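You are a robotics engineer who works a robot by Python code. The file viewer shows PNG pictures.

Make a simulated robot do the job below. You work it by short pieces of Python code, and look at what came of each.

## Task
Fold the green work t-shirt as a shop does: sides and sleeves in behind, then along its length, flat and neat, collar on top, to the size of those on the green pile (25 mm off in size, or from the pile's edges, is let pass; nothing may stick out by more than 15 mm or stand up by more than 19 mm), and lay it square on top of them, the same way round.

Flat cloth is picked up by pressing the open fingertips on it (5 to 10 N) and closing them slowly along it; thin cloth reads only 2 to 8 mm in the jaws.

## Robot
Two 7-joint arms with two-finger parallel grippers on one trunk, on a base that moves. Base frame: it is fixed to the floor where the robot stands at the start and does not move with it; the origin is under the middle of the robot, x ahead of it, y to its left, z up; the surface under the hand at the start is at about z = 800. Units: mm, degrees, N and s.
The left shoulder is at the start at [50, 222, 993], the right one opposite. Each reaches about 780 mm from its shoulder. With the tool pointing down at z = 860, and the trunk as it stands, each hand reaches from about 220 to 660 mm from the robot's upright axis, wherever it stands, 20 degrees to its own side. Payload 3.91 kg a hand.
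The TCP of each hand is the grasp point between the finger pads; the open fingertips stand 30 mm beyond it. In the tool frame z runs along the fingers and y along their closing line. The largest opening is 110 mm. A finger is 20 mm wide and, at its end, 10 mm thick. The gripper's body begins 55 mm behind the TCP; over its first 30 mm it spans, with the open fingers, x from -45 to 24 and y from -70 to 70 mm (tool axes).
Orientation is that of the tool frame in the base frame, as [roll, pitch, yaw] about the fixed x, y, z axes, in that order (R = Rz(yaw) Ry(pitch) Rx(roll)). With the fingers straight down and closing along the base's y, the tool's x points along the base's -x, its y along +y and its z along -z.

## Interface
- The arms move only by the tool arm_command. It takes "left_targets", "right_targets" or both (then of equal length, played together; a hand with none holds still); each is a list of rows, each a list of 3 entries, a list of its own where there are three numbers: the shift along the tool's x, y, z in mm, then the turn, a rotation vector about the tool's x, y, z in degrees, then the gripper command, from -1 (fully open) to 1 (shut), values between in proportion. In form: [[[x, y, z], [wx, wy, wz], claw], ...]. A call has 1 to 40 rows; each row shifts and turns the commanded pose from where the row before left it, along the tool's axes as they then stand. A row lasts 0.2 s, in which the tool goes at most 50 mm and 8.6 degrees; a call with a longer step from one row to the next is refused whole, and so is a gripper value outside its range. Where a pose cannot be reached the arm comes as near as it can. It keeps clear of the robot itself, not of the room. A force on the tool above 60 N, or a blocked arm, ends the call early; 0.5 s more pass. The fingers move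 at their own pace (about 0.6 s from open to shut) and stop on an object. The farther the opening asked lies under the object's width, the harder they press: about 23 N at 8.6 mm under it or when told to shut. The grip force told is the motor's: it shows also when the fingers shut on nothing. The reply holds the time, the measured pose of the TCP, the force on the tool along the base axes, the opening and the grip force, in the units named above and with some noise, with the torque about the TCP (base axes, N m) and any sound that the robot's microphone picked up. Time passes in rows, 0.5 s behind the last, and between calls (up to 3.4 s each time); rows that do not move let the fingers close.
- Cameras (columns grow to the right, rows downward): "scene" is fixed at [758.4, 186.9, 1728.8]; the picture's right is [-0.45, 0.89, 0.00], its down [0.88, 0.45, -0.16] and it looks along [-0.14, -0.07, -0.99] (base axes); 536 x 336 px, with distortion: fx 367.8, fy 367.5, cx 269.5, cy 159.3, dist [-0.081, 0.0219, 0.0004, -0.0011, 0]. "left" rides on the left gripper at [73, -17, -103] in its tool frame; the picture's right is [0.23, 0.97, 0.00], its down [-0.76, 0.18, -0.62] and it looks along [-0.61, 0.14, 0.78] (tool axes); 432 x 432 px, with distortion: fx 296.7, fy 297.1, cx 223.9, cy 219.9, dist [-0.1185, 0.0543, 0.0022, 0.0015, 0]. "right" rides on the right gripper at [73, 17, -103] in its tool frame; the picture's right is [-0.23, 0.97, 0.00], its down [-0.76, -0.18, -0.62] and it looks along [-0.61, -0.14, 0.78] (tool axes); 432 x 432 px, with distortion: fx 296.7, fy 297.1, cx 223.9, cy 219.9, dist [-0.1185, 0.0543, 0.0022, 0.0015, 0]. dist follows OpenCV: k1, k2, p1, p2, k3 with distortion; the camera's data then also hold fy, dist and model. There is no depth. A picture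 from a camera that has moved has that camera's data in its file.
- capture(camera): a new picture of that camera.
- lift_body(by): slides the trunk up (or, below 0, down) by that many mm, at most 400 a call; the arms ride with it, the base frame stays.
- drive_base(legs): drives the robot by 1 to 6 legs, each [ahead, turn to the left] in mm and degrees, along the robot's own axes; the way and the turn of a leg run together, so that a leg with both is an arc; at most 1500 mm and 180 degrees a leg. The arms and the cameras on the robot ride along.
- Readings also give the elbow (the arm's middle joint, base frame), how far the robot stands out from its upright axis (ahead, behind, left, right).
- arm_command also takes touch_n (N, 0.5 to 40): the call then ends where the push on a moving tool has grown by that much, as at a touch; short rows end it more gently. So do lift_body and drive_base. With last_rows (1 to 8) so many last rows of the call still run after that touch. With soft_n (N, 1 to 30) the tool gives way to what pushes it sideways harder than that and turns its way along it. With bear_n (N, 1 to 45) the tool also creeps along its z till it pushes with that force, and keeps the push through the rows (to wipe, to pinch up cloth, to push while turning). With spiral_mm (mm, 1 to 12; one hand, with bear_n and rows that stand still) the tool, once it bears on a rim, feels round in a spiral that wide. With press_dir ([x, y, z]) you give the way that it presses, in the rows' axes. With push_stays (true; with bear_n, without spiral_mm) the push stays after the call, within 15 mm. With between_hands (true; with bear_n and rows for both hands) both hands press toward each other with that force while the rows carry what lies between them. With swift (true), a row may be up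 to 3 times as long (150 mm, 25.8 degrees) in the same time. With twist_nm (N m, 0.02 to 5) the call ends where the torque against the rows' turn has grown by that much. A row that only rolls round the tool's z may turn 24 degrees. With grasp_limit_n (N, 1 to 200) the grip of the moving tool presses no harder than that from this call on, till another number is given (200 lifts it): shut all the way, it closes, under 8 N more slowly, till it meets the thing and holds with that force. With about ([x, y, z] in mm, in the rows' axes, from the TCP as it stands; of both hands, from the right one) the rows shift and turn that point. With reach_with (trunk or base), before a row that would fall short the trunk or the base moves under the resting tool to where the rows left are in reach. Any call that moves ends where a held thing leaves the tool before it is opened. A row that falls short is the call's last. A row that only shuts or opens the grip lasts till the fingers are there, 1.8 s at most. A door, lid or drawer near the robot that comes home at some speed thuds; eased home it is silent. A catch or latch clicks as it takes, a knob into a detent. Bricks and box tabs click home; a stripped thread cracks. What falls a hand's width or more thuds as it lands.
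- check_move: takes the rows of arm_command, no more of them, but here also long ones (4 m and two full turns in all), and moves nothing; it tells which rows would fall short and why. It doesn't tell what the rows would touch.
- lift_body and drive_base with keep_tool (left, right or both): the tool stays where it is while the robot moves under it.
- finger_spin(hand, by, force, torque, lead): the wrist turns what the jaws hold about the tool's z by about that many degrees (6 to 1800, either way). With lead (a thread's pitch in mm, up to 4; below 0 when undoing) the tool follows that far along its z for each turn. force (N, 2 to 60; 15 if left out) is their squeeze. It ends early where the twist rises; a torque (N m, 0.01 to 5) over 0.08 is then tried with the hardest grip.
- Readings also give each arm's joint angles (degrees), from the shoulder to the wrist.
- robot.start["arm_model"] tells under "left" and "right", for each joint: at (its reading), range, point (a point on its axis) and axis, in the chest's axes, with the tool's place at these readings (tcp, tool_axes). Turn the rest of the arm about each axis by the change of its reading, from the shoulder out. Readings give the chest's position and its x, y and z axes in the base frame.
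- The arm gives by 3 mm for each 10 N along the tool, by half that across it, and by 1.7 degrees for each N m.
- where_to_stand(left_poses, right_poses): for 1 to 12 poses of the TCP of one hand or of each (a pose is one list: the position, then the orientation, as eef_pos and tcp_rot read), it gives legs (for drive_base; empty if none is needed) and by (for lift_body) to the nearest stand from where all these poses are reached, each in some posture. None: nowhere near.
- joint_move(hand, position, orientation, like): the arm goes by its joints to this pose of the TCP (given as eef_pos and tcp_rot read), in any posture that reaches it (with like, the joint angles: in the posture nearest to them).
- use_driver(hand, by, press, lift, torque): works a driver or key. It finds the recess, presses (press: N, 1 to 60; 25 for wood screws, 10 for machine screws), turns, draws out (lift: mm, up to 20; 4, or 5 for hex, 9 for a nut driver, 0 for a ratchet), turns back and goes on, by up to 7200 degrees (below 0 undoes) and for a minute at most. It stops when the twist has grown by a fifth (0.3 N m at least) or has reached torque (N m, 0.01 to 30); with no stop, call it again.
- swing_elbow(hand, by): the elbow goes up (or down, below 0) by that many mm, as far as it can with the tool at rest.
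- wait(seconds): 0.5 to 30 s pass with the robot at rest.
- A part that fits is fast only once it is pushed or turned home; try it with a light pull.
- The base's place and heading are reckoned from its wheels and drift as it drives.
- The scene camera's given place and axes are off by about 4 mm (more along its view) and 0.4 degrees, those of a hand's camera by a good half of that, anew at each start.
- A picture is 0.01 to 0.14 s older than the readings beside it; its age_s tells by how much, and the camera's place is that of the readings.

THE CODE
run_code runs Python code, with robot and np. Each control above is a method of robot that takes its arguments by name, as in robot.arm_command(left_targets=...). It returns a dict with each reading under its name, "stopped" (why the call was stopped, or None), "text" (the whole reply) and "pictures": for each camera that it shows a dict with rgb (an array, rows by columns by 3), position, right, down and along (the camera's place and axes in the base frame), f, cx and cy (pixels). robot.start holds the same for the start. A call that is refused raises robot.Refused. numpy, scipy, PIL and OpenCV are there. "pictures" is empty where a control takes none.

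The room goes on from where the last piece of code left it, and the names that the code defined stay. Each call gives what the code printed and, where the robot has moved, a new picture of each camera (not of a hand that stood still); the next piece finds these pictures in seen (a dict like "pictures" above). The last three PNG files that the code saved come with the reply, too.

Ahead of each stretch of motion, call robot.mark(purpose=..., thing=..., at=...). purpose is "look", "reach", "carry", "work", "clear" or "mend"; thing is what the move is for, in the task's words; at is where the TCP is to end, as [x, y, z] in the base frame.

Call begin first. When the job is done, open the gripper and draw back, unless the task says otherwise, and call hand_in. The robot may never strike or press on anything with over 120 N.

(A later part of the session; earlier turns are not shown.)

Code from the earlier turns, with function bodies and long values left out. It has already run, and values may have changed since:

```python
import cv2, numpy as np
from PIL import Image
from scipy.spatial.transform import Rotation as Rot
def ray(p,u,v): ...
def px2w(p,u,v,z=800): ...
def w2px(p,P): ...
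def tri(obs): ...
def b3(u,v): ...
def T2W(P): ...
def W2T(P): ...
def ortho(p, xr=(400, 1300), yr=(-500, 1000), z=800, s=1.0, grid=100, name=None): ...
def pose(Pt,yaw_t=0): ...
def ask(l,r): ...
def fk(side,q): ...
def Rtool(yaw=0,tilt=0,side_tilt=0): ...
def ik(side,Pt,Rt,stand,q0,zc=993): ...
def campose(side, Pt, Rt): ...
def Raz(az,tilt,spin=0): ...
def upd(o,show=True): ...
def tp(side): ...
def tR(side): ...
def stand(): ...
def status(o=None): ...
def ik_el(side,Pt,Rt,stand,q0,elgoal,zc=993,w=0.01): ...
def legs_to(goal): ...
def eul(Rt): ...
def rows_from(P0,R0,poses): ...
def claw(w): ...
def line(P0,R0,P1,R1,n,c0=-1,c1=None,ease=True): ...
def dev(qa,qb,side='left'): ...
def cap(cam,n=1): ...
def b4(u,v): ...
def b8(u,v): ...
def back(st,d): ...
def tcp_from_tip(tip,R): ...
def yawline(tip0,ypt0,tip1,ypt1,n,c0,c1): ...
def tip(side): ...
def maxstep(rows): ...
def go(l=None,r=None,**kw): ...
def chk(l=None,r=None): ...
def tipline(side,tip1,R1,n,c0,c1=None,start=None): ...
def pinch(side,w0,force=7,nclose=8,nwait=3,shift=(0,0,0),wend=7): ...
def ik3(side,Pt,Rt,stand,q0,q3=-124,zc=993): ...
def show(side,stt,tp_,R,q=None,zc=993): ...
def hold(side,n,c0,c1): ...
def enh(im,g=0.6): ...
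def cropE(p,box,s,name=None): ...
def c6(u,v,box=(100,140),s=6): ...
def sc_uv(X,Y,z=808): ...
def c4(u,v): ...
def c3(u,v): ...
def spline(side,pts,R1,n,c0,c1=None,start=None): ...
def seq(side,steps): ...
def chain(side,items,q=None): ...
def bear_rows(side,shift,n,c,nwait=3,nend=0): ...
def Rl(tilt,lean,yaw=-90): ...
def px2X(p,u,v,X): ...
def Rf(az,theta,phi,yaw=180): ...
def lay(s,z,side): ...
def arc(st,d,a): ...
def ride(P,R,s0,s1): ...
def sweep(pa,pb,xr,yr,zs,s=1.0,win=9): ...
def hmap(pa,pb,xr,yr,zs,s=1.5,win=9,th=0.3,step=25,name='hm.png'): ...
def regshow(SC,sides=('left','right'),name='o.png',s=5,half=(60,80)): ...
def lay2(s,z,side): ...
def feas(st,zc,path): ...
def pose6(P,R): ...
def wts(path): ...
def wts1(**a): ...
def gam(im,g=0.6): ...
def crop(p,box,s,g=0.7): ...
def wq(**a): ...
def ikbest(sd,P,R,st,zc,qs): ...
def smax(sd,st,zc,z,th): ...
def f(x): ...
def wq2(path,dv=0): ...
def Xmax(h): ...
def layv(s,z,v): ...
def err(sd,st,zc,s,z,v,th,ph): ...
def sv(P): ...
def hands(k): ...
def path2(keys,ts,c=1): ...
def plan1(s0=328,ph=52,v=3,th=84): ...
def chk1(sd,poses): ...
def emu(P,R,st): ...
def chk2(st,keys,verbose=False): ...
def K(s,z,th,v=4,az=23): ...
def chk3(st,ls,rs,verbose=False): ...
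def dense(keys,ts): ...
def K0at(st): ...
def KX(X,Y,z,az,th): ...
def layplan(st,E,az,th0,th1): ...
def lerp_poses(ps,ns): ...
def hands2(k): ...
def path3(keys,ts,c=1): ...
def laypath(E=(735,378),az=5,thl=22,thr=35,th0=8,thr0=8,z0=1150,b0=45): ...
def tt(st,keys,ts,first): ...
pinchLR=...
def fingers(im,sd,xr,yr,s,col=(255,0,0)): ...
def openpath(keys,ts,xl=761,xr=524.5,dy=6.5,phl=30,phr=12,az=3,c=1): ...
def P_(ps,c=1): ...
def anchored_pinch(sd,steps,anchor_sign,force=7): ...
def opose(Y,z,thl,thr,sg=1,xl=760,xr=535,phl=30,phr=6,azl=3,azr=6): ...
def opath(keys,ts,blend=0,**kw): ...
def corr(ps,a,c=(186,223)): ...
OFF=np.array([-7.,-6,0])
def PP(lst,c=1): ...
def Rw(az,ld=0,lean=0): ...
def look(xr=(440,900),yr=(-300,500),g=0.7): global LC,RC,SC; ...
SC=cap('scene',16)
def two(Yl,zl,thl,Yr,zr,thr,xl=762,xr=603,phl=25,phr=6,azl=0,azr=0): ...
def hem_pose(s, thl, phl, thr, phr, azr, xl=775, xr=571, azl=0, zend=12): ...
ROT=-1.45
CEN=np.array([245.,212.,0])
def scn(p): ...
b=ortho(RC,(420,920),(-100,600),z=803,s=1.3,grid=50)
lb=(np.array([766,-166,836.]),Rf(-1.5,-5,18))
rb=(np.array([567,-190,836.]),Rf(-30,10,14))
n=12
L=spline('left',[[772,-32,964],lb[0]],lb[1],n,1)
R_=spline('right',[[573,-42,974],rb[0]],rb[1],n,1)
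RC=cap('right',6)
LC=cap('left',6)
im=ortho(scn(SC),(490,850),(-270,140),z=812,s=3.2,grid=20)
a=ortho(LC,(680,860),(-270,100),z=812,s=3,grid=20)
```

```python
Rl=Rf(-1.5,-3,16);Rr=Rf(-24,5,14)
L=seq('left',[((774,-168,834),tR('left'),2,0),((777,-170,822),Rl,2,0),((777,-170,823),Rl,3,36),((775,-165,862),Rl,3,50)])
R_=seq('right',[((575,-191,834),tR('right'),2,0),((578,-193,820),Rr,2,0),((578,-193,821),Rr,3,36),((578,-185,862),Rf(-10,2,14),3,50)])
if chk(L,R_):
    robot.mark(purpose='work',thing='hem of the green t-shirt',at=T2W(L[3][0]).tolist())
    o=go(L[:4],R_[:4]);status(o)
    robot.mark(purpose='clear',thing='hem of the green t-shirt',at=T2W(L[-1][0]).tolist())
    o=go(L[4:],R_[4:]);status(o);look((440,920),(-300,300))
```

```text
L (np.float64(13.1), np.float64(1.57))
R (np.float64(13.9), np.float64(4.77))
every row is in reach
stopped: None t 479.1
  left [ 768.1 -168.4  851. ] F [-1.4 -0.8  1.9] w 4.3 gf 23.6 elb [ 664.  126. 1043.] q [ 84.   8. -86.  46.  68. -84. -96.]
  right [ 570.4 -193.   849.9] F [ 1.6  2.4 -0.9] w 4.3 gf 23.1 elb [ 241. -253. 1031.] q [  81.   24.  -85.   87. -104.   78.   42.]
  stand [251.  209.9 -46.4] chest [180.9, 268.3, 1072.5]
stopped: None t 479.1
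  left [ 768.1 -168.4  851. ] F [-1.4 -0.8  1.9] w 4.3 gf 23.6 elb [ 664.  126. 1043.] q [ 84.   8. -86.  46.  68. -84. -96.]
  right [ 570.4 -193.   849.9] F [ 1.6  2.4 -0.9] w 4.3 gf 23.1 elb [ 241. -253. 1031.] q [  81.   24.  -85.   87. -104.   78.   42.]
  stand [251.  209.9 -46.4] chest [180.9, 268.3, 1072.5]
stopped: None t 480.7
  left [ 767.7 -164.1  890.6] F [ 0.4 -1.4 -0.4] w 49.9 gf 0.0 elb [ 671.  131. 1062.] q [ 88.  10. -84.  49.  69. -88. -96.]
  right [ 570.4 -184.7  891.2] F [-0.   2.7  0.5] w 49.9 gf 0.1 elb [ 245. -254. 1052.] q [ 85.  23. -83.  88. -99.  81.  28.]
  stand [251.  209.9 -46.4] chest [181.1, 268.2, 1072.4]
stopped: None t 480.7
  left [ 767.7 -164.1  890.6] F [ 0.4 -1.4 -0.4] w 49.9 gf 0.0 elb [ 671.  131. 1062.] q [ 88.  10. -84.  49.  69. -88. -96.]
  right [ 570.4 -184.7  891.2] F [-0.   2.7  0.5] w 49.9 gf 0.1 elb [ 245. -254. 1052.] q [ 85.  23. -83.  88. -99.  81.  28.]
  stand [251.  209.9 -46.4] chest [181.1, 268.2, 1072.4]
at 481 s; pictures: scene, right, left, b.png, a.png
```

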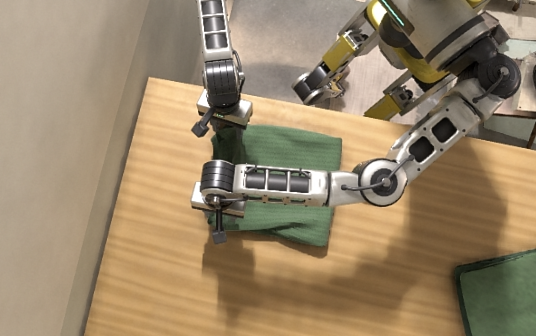

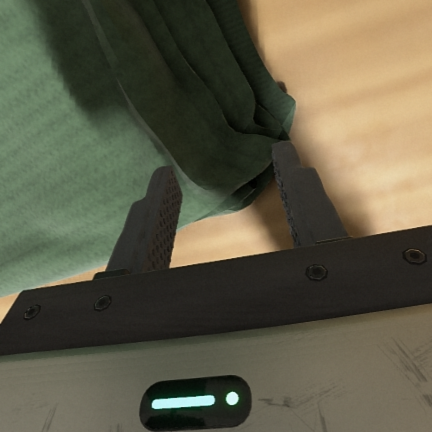

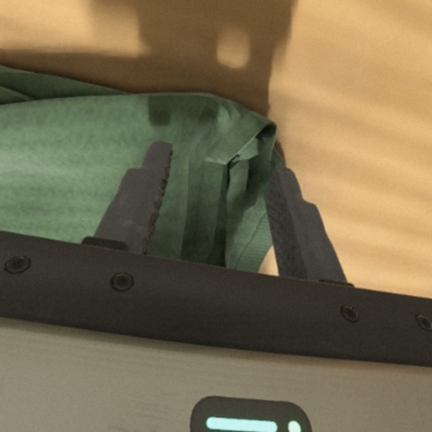

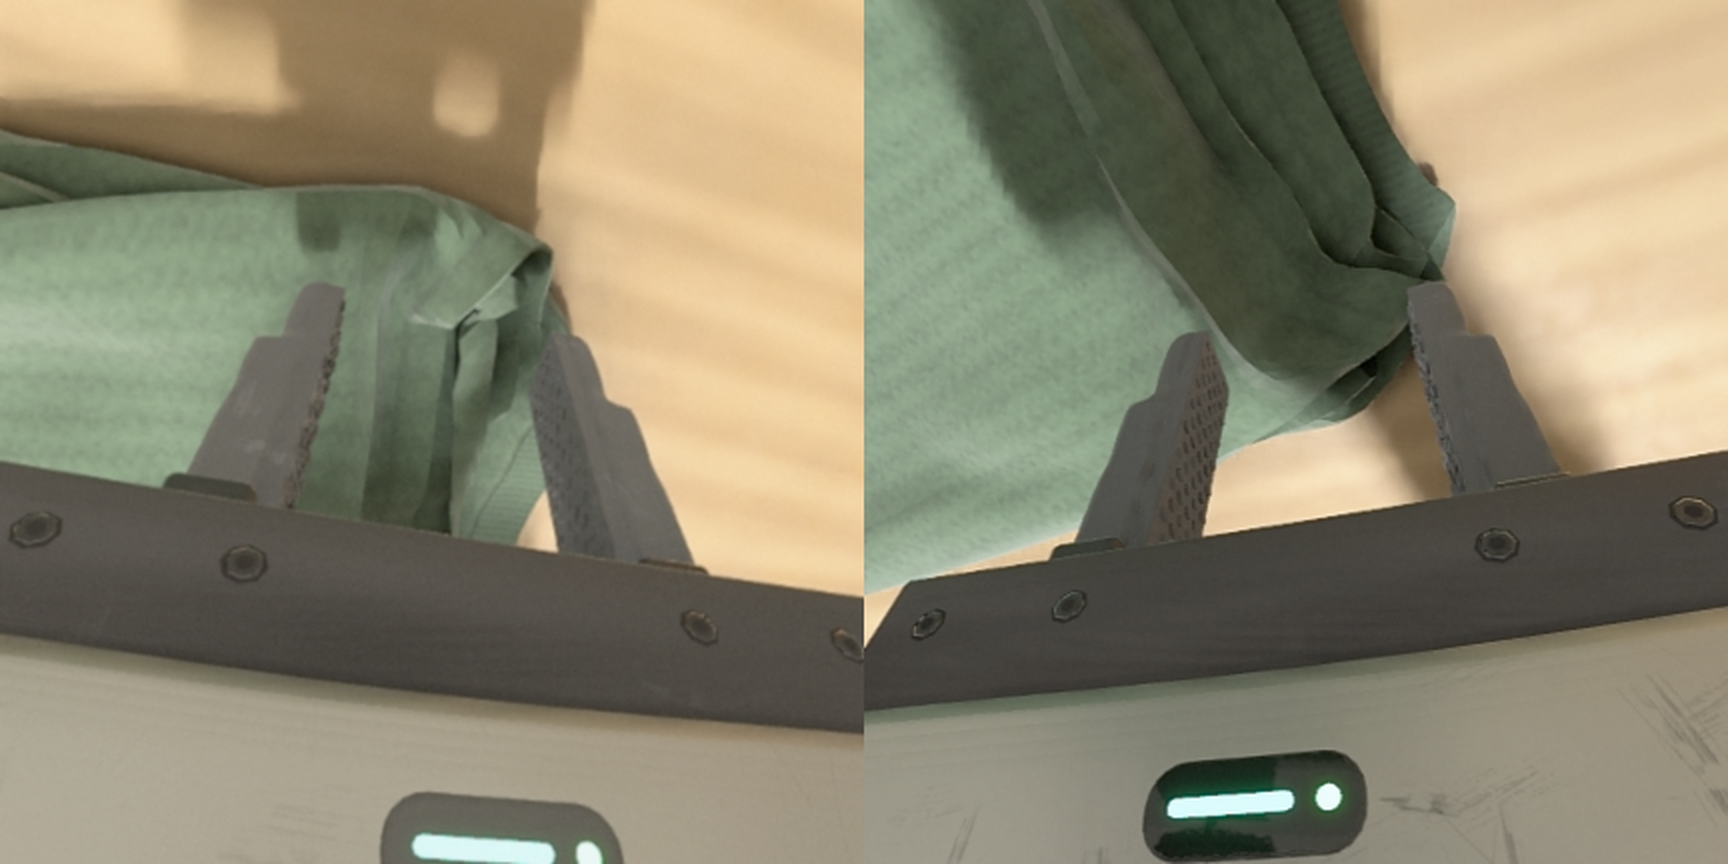

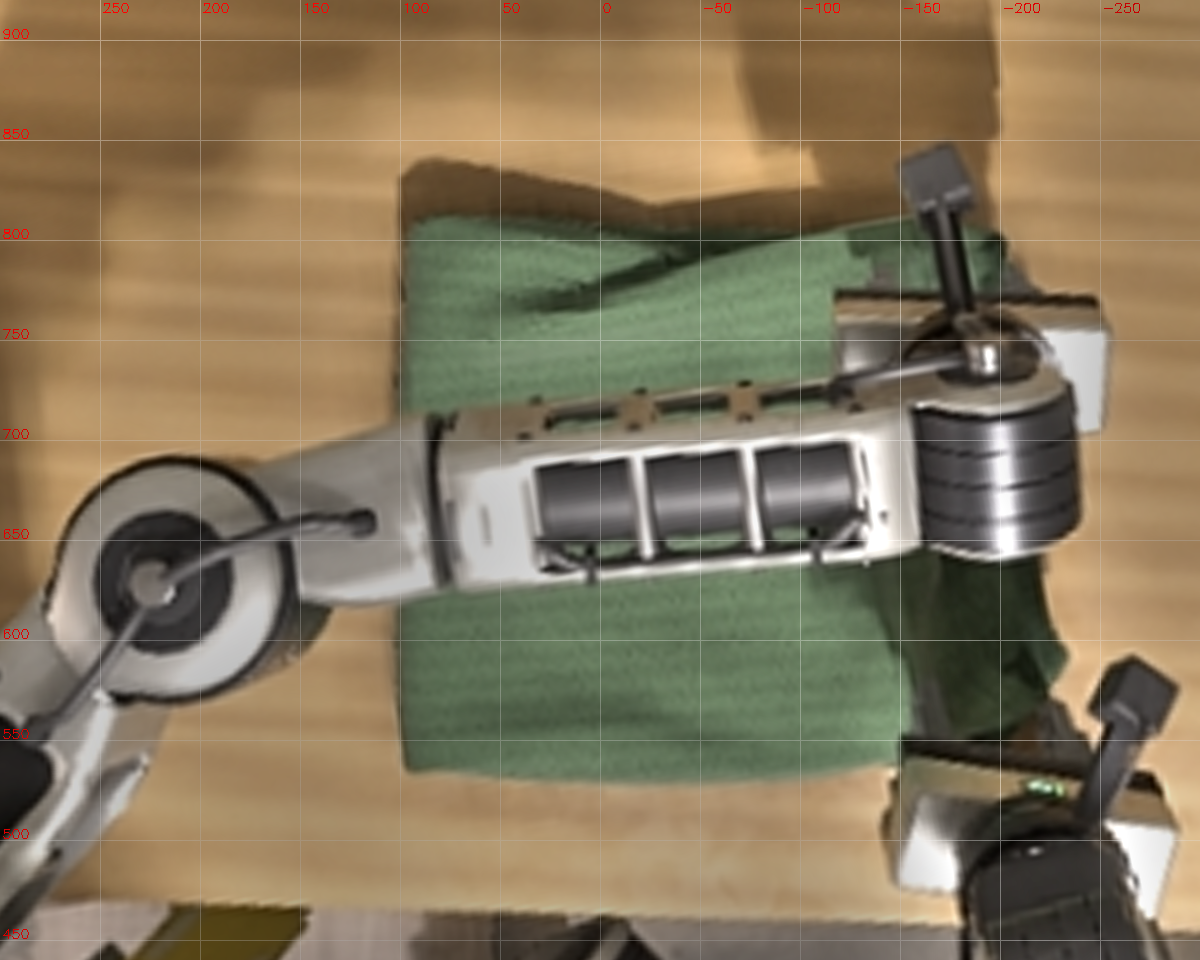

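```python
RC=cap('right',8);LC=cap('left',8)
def stretch(im,lo=1,hi=99,g=.8,mask=None):
    f=im.astype(float);m=(f[...,1]>f[...,0]*1.05)
    a,b=np.percentile(f[m],[lo,hi]) if m.sum()>100 else (0,255)
    return (np.clip((f-a*.7)/(b*1.1-a*.7),0,1)**g*255).astype(np.uint8)
Image.fromarray(stretch(LC['rgb'][50:280,120:330],g=.7)).resize((945,1035),Image.LANCZOS).save('b.png')
Image.fromarray(stretch(RC['rgb'][0:240,80:320],hi=70,g=.6)).resize((1080,1080),Image.LANCZOS).save('c.png')
a=ortho(LC,(660,840),(-260,-80),z=815,s=4.5,grid=20);b=ortho(RC,(510,690),(-260,-80),z=815,s=4.5,grid=20)
Image.fromarray(np.hstack([enh(a,.7),enh(b,.5)])).save('a.png')
```

```text
at 481 s; pictures: b.png, c.png, a.png
```

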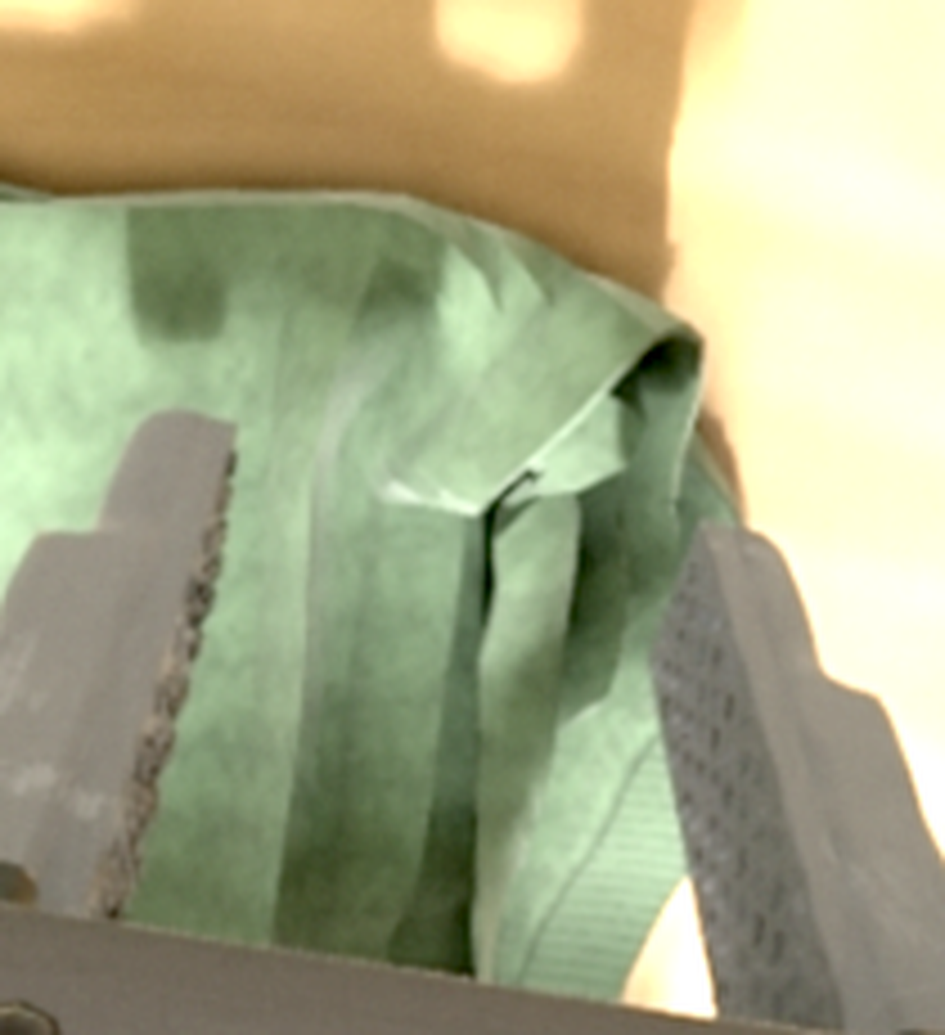

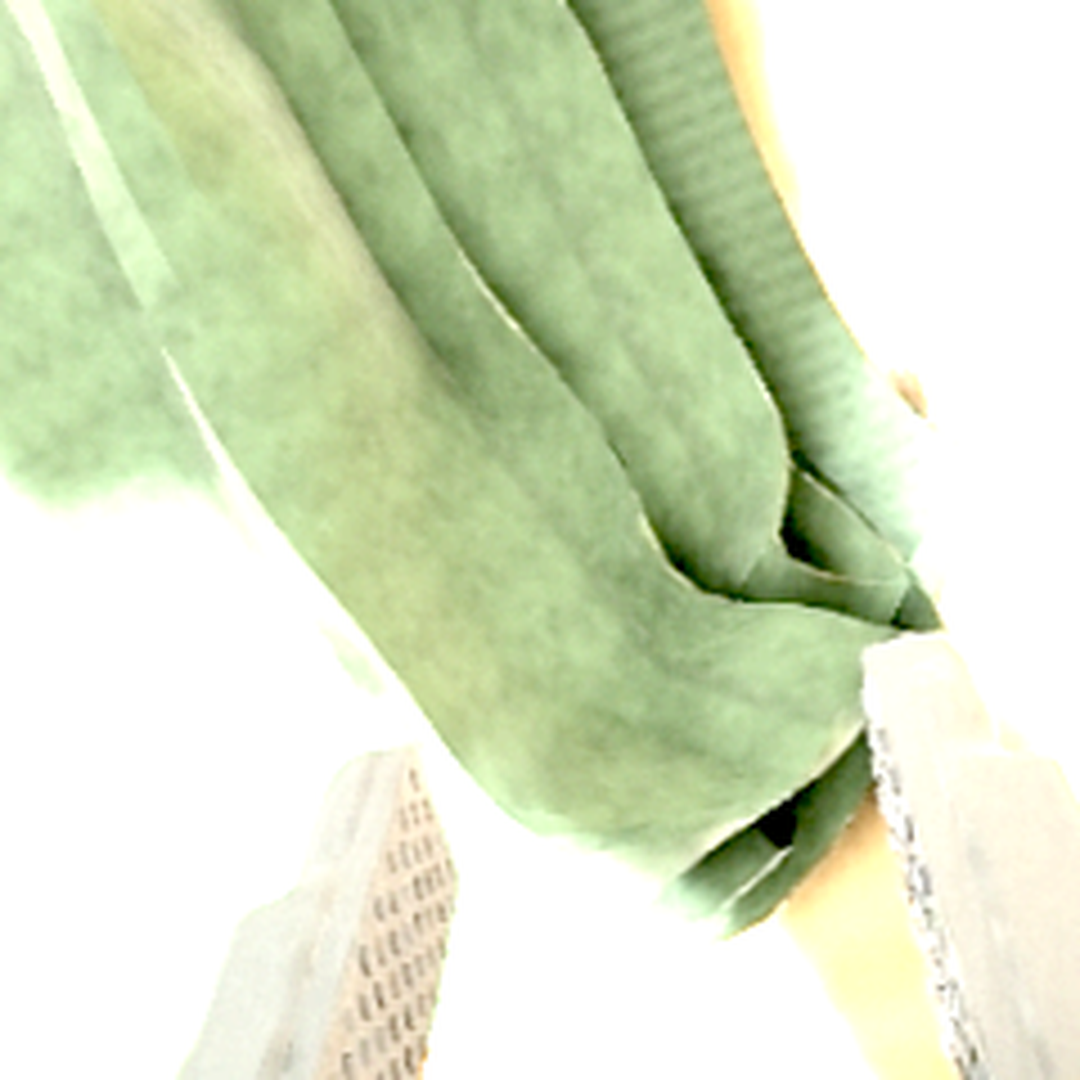

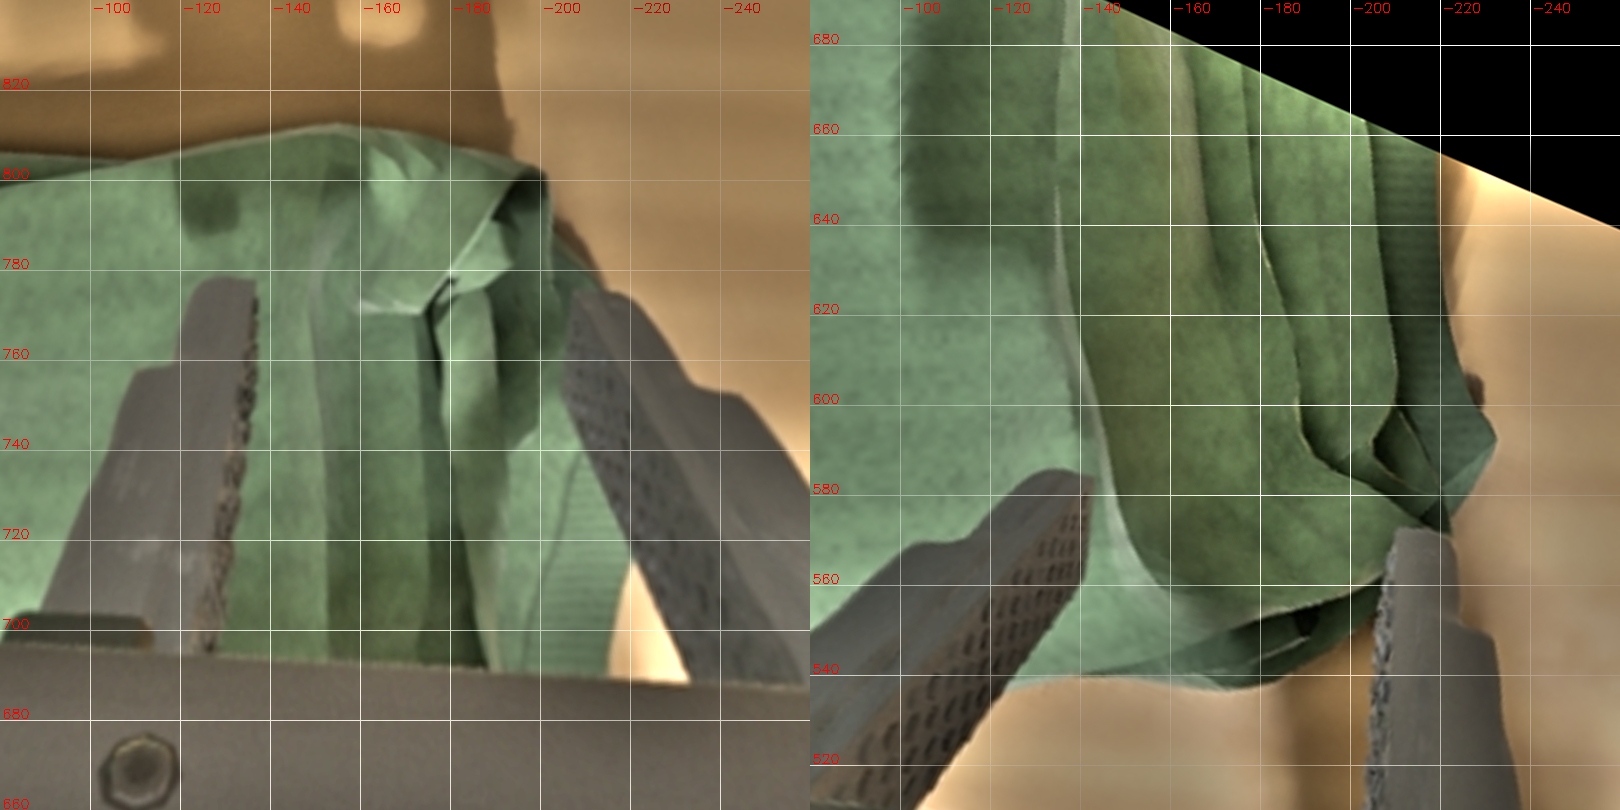

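```python
st=stand()
for thl in(6,3,0):
  for phl,phr in((6,6),(10,6),(14,8),(18,12),(24,18)):
    a=(np.array([779,-191,803.]),Rf(0,thl,phl));b=(np.array([566,-193,803.]),Rf(-8,6,phr))
    print(thl,phl,phr,chk3(st,[a],[b]))
print('roll')
for h in(-46.4,-20,-8,0,8):
  row=[]
  for Y,z in((-60,930),(20,945),(100,960),(180,980),(260,1000),(330,940),(400,815),(450,815)):
    f=(Y+190)/590
    a=(np.array([779-20*f,Y,z]),Rf(0,-10*(1-f)*min(1,(Y+190)/130)+10*f,14));b=(np.array([566-20*f,Y,z]),Rf(-8+16*f,6+14*f,10))
    r=chk3((st[0],st[1],h),[a],[b]);row.append((Y,''.join(k+v[2][:-2] for k,v in r.items() if v)))
  print(h,row)
```

```text
6 6 6 {'l': ('1', 'the arm is stretched', '32.0'), 'r': None}
6 10 6 {'l': ('1', 'the arm is stretched', '28.0'), 'r': None}
6 14 8 {'l': ('1', 'the arm is stretched', '23.0'), 'r': None}
6 18 12 {'l': ('1', 'the arm is stretched', '18.0'), 'r': None}
6 24 18 {'l': ('1', 'the arm is stretched', '9.0'), 'r': None}
3 6 6 {'l': ('1', 'the arm is stretched', '26.0'), 'r': None}
3 10 6 {'l': ('1', 'the arm is stretched', '21.0'), 'r': None}
3 14 8 {'l': ('1', 'the arm is stretched', '15.0'), 'r': None}
3 18 12 {'l': ('1', 'the arm is stretched', '7.0'), 'r': None}
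3 24 18 {'l': None, 'r': None}
0 6 6 {'l': ('1', 'the arm is stretched', '19.0'), 'r': None}
0 10 6 {'l': ('1', 'the arm is stretched', '11.0'), 'r': None}
0 14 8 {'l': ('1', 'the arm is stretched', '3.0'), 'r': None}
0 18 12 {'l': None, 'r': None}
0 24 18 {'l': None, 'r': None}
roll
-46.4 [(-60, ''), (20, ''), (100, ''), (180, ''), (260, ''), (330, 'r79'), (400, 'r152'), (450, 'r203')]
-20 [(-60, ''), (20, ''), (100, ''), (180, ''), (260, ''), (330, ''), (400, 'r14'), (450, 'r73')]
-8 [(-60, 'l68'), (20, ''), (100, ''), (180, ''), (260, ''), (330, ''), (400, ''), (450, '')]
0 [(-60, 'l136'), (20, 'l32'), (100, ''), (180, ''), (260, ''), (330, ''), (400, ''), (450, '')]
8 [(-60, 'l193r13'), (20, 'l103r30'), (100, 'l4'), (180, ''), (260, ''), (330, ''), (400, ''), (450, '')]
at 481 s; pictures: scene
```

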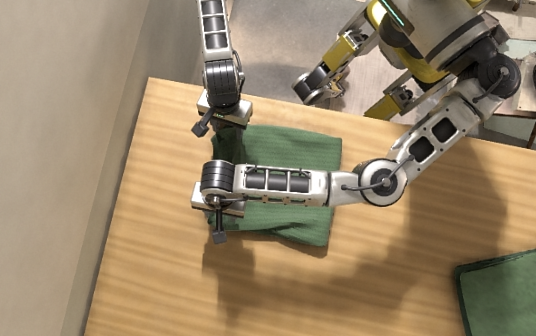

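```python
s1=arc(st,12,-8);print(s1,Xmax(s1[2]))
a=(np.array([779,-195,803.]),Rf(0,6,12));b=(np.array([566,-197,803.]),Rf(-8,6,8))
r=chk3(s1,[a],[b]);print(r,chk3(s1,[(tip('left'),tR('left'))],[(tip('right'),tR('right'))]))
if not r['l'] and not r['r']:
    robot.mark(purpose='reach',thing='shoulders of the green t-shirt',at=T2W(tcp_from_tip(*a)).tolist())
    o=upd(robot.drive_base(legs=[[12,-8]],keep_tool='both'));status(o)
    RC=cap('right',6);LC=cap('left',6);SC=cap('scene',8)
    a=ortho(LC,(660,840),(-260,-80),z=810,s=4.5,grid=20);b=ortho(RC,(510,690),(-260,-80),z=810,s=4.5,grid=20)
    Image.fromarray(np.hstack([enh(a,.7),enh(b,.5)])).save('a.png')
    Image.fromarray(enh(ortho(scn(SC),(490,850),(-270,140),z=810,s=2.5,grid=20),.6)).save('b.png')
```

```text
(np.float64(258.6704579728524), np.float64(200.66123821046034), -54.4) 266.3724463219834
{'l': None, 'r': None} {'l': None, 'r': None}
stopped: None t 482.9
  left [ 765.5 -166.3  890.4] F [-0.  -1.5 -1.3] w 49.9 gf 0.1 elb [ 723.  134. 1060.] q [ 87.  28. -84.  69.  69. -91. -86.]
  right [ 568.7 -185.4  890.6] F [ 0.4  0.9 -0.8] w 49.9 gf 0.1 elb [ 240. -236. 1053.] q [ 86.  12. -84.  82. -99.  81.  25.]
  stand [254.2 194.1 -54.4] chest [190.9, 262.0, 1073.9]
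stopped: None t 482.9
  left [ 765.5 -166.3  890.4] F [-0.  -1.5 -1.3] w 49.9 gf 0.1 elb [ 723.  134. 1060.] q [ 87.  28. -84.  69.  69. -91. -86.]
  right [ 568.7 -185.4  890.6] F [ 0.4  0.9 -0.8] w 49.9 gf 0.1 elb [ 240. -236. 1053.] q [ 86.  12. -84.  82. -99.  81.  25.]
  stand [254.2 194.1 -54.4] chest [190.9, 262.0, 1073.9]
at 483 s; pictures: scene, a.png, b.png
```

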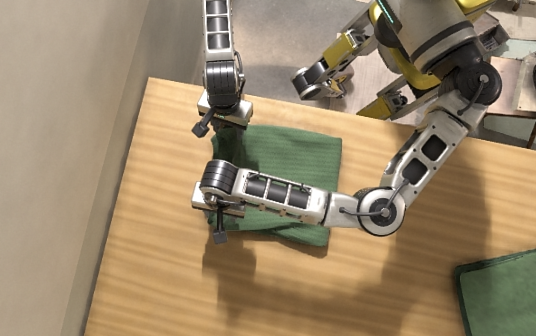

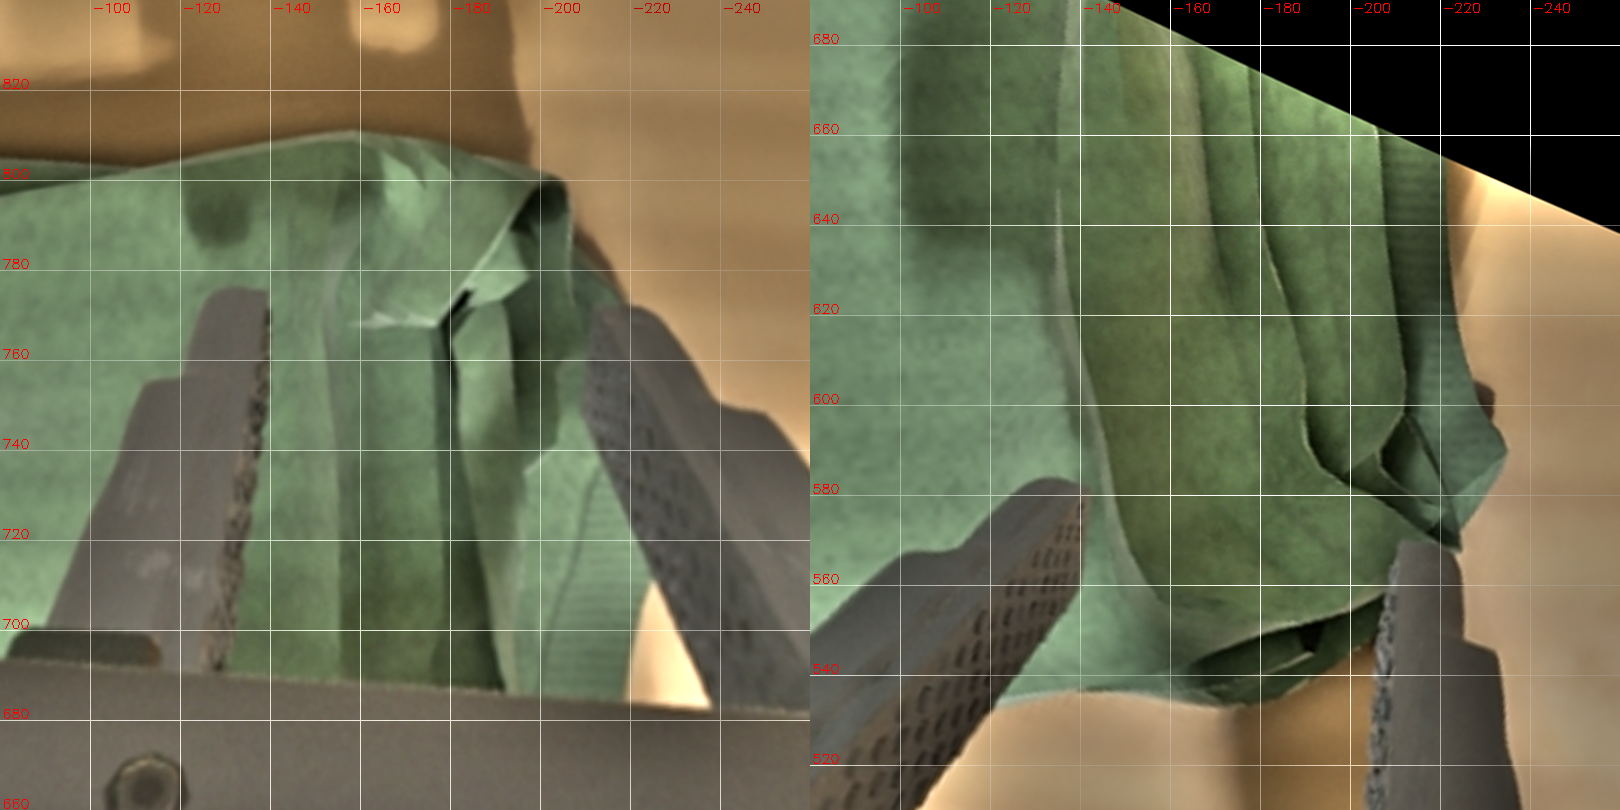

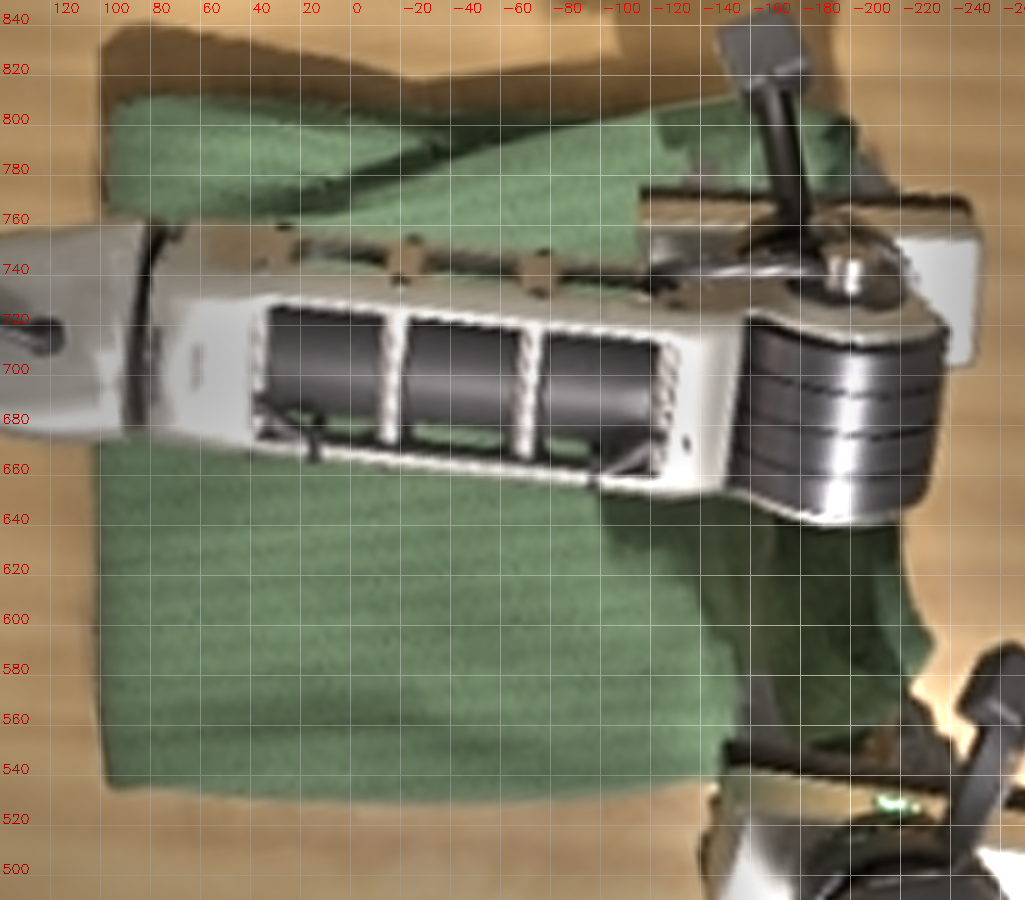

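```python
ROT=-1.7
Rl=Rf(0,6,12);Rr=Rf(-8,6,8)
L=seq('left',[((776,-190,838),Rl,3,64),((776,-192,813),Rl,3,64)])
R_=seq('right',[((565,-193,838),Rr,3,64),((564,-194,813),Rr,3,64)])
if chk(L,R_):
    robot.mark(purpose='reach',thing='shoulders of the green t-shirt',at=T2W(L[-1][0]).tolist())
    o=go(L,R_);status(o);RC=cap('right',4);LC=cap('left',4)
    Image.fromarray(np.hstack([gam(LC['rgb'][:270],.6),gam(RC['rgb'][:270],.5)])).resize((1728,540),Image.LANCZOS).save('b.png')
```

```text
L (np.float64(12.0), np.float64(3.43))
R (np.float64(8.9), np.float64(2.48))
every row is in reach
stopped: None t 484.5
  left [ 769.3 -194.8  842.2] F [ 1.7 -1.3  1.4] w 64.0 gf 0.2 elb [ 667.   67. 1044.] q [ 84.  11. -86.  38.  71. -91. -99.]
  right [ 559.8 -196.5  842.9] F [ 0.8 -0.6  2.6] w 64.0 gf 0.0 elb [ 242. -232. 1030.] q [ 81.  11. -85.  74. -96.  81.  16.]
  stand [254.3 194.  -54.4] chest [190.8, 261.9, 1073.9]
stopped: None t 484.5
  left [ 769.3 -194.8  842.2] F [ 1.7 -1.3  1.4] w 64.0 gf 0.2 elb [ 667.   67. 1044.] q [ 84.  11. -86.  38.  71. -91. -99.]
  right [ 559.8 -196.5  842.9] F [ 0.8 -0.6  2.6] w 64.0 gf 0.0 elb [ 242. -232. 1030.] q [ 81.  11. -85.  74. -96.  81.  16.]
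  stand [254.3 194.  -54.4] chest [190.8, 261.9, 1073.9]
at 485 s; pictures: scene, right, left, b.png
```

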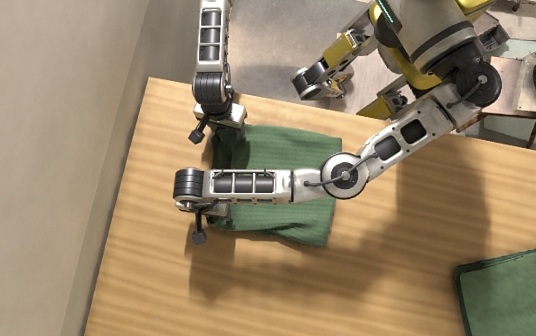

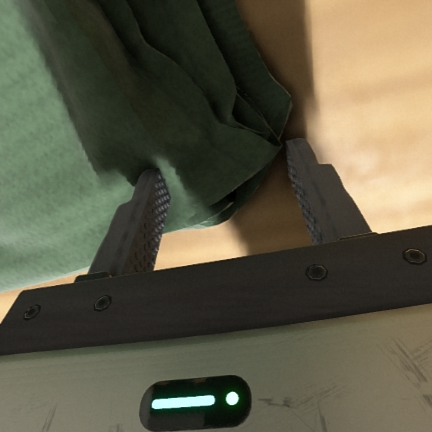

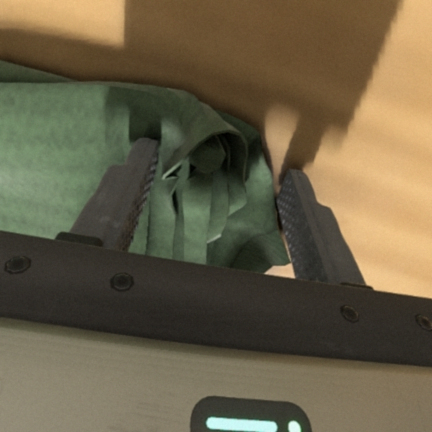

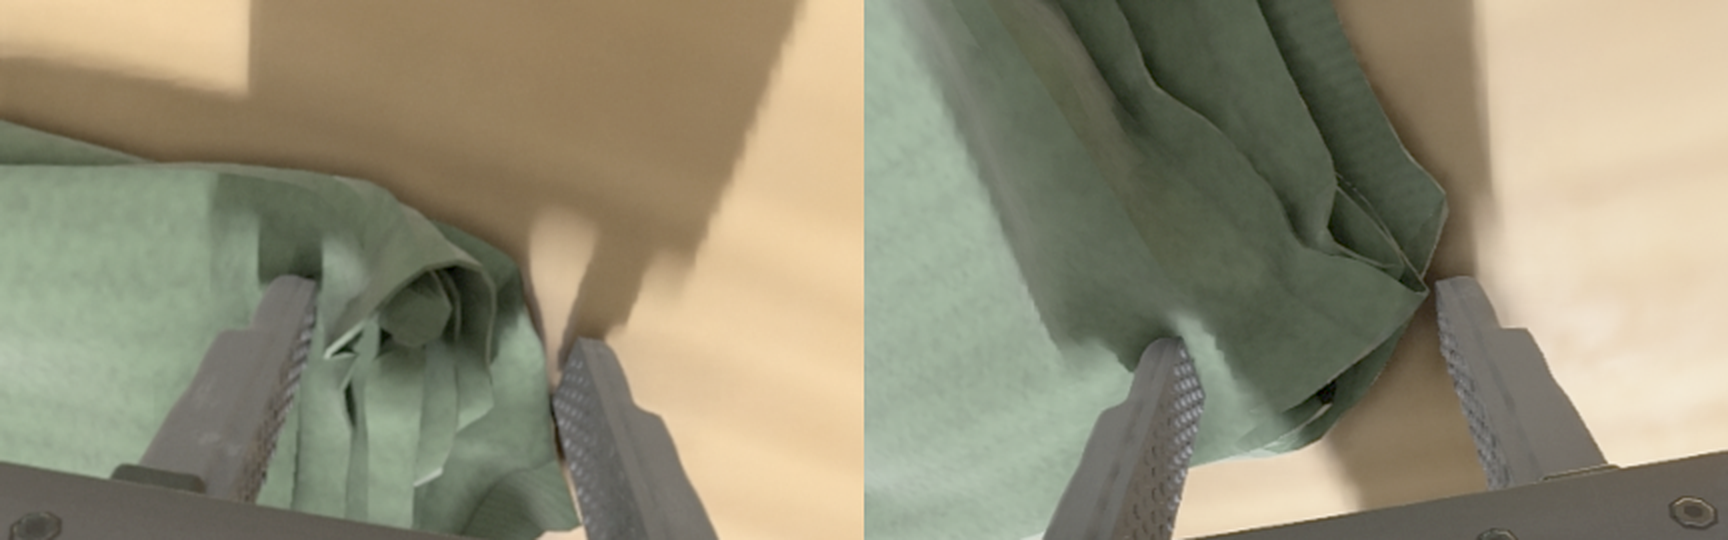

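```python
robot.mark(purpose='reach',thing='shoulders of the green t-shirt',at=T2W(tp('left')+[0,12,-8]).tolist())
o=pinchLR(64,64,(0,12,0),(2,12,0),force=8,nclose=9,nwait=6,wend=9);status(o);RC=cap('right',4);LC=cap('left',4)
Image.fromarray(np.hstack([gam(LC['rgb'][:270],.6),gam(RC['rgb'][:270],.5)])).resize((1728,540),Image.LANCZOS).save('b.png')
```

```text
stopped: None t 488.4
  left [ 769.4 -184.1  839.4] F [-0.4 -2.5  8.7] w 9.4 gf 23.0 elb [ 679.   80. 1040.] q [ 83.  14. -85.  43.  70. -92. -97.]
  right [ 560.6 -184.8  837.3] F [ 0.2 -1.2  7. ] w 7.0 gf 17.0 elb [ 244. -230. 1026.] q [ 80.  11. -86.  75. -96.  81.  18.]
  stand [254.3 194.  -54.4] chest [189.8, 262.1, 1073.9]
[ 775.7 -180.9  810.2] [ 565.3 -182.3  807.8]
stopped: None t 488.4
  left [ 769.4 -184.1  839.4] F [-0.4 -2.5  8.7] w 9.4 gf 23.0 elb [ 679.   80. 1040.] q [ 83.  14. -85.  43.  70. -92. -97.]
  right [ 560.6 -184.8  837.3] F [ 0.2 -1.2  7. ] w 7.0 gf 17.0 elb [ 244. -230. 1026.] q [ 80.  11. -86.  75. -96.  81.  18.]
  stand [254.3 194.  -54.4] chest [189.8, 262.1, 1073.9]
at 489 s; pictures: scene, right, left, b.png
```

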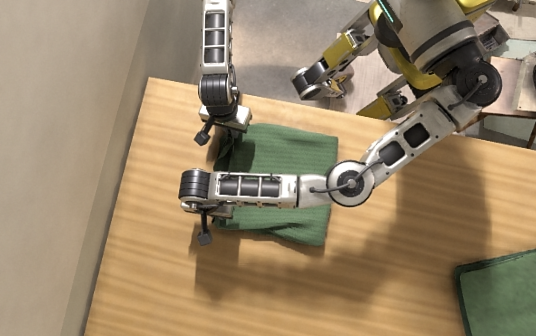

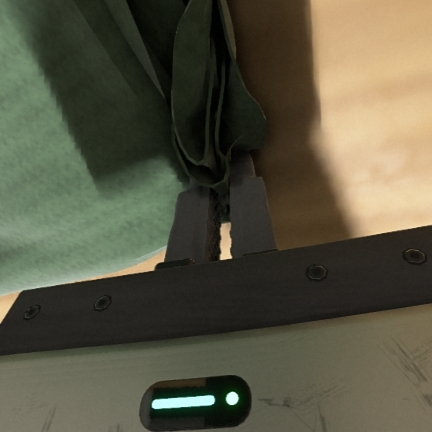

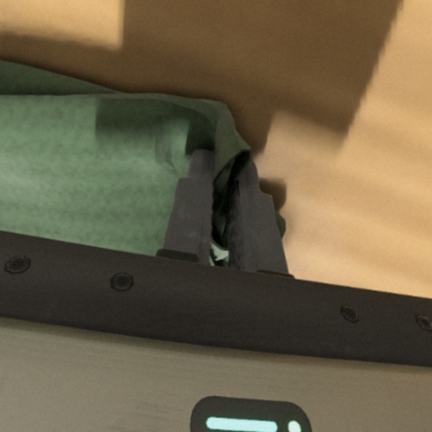

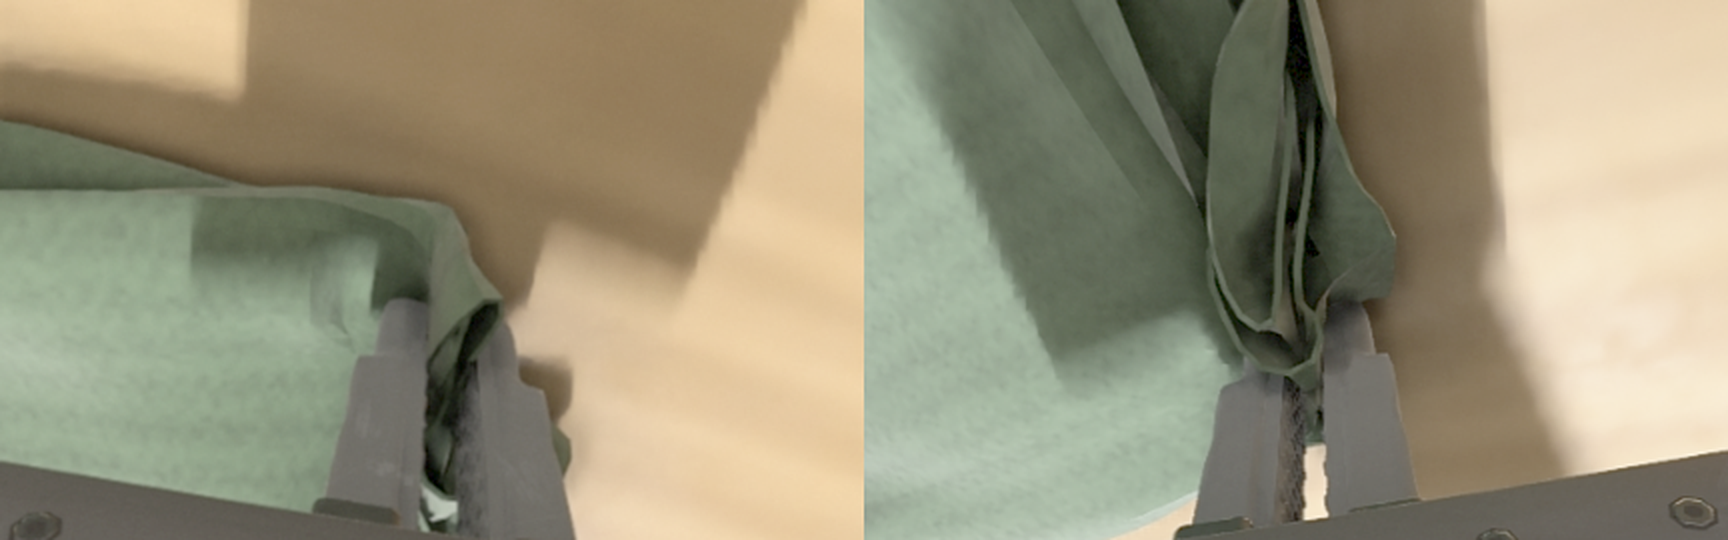

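```python
l1=(np.array([776,-125,868.]),Rf(0,-2,12));r1=(np.array([566,-126,868.]),Rf(-6,4,10))
L=spline('left',[[776,-160,838],l1[0]],l1[1],5,1);R_=spline('right',[[565,-161,837],r1[0]],r1[1],5,1)
if chk(L,R_):
    robot.mark(purpose='work',thing='green t-shirt (turn it face up)',at=T2W(L[-1][0]).tolist())
    o=go(L,R_);status(o);look((440,920),(-300,300))
```

```text
L (np.float64(19.9), np.float64(1.92))
R (np.float64(19.8), np.float64(0.78))
every row is in reach
stopped: None t 490.0
  left [ 770.7 -123.1  892.8] F [ 0.5 -1.1 -1.1] w 8.2 gf 20.0 elb [ 741.  172. 1053.] q [ 84.  36. -80.  78.  72. -94. -85.]
  right [ 561.  -126.7  893.7] F [ 1.1 -0.5 -0.4] w 6.2 gf 14.9 elb [ 256. -227. 1055.] q [ 86.   8. -84.  86. -96.  85.  29.]
  stand [254.3 194.  -54.4] chest [190.9, 261.7, 1073.9]
stopped: None t 490.0
  left [ 770.7 -123.1  892.8] F [ 0.5 -1.1 -1.1] w 8.2 gf 20.0 elb [ 741.  172. 1053.] q [ 84.  36. -80.  78.  72. -94. -85.]
  right [ 561.  -126.7  893.7] F [ 1.1 -0.5 -0.4] w 6.2 gf 14.9 elb [ 256. -227. 1055.] q [ 86.   8. -84.  86. -96.  85.  29.]
  stand [254.3 194.  -54.4] chest [190.9, 261.7, 1073.9]
at 490 s; pictures: scene, right, left, b.png, a.png
```

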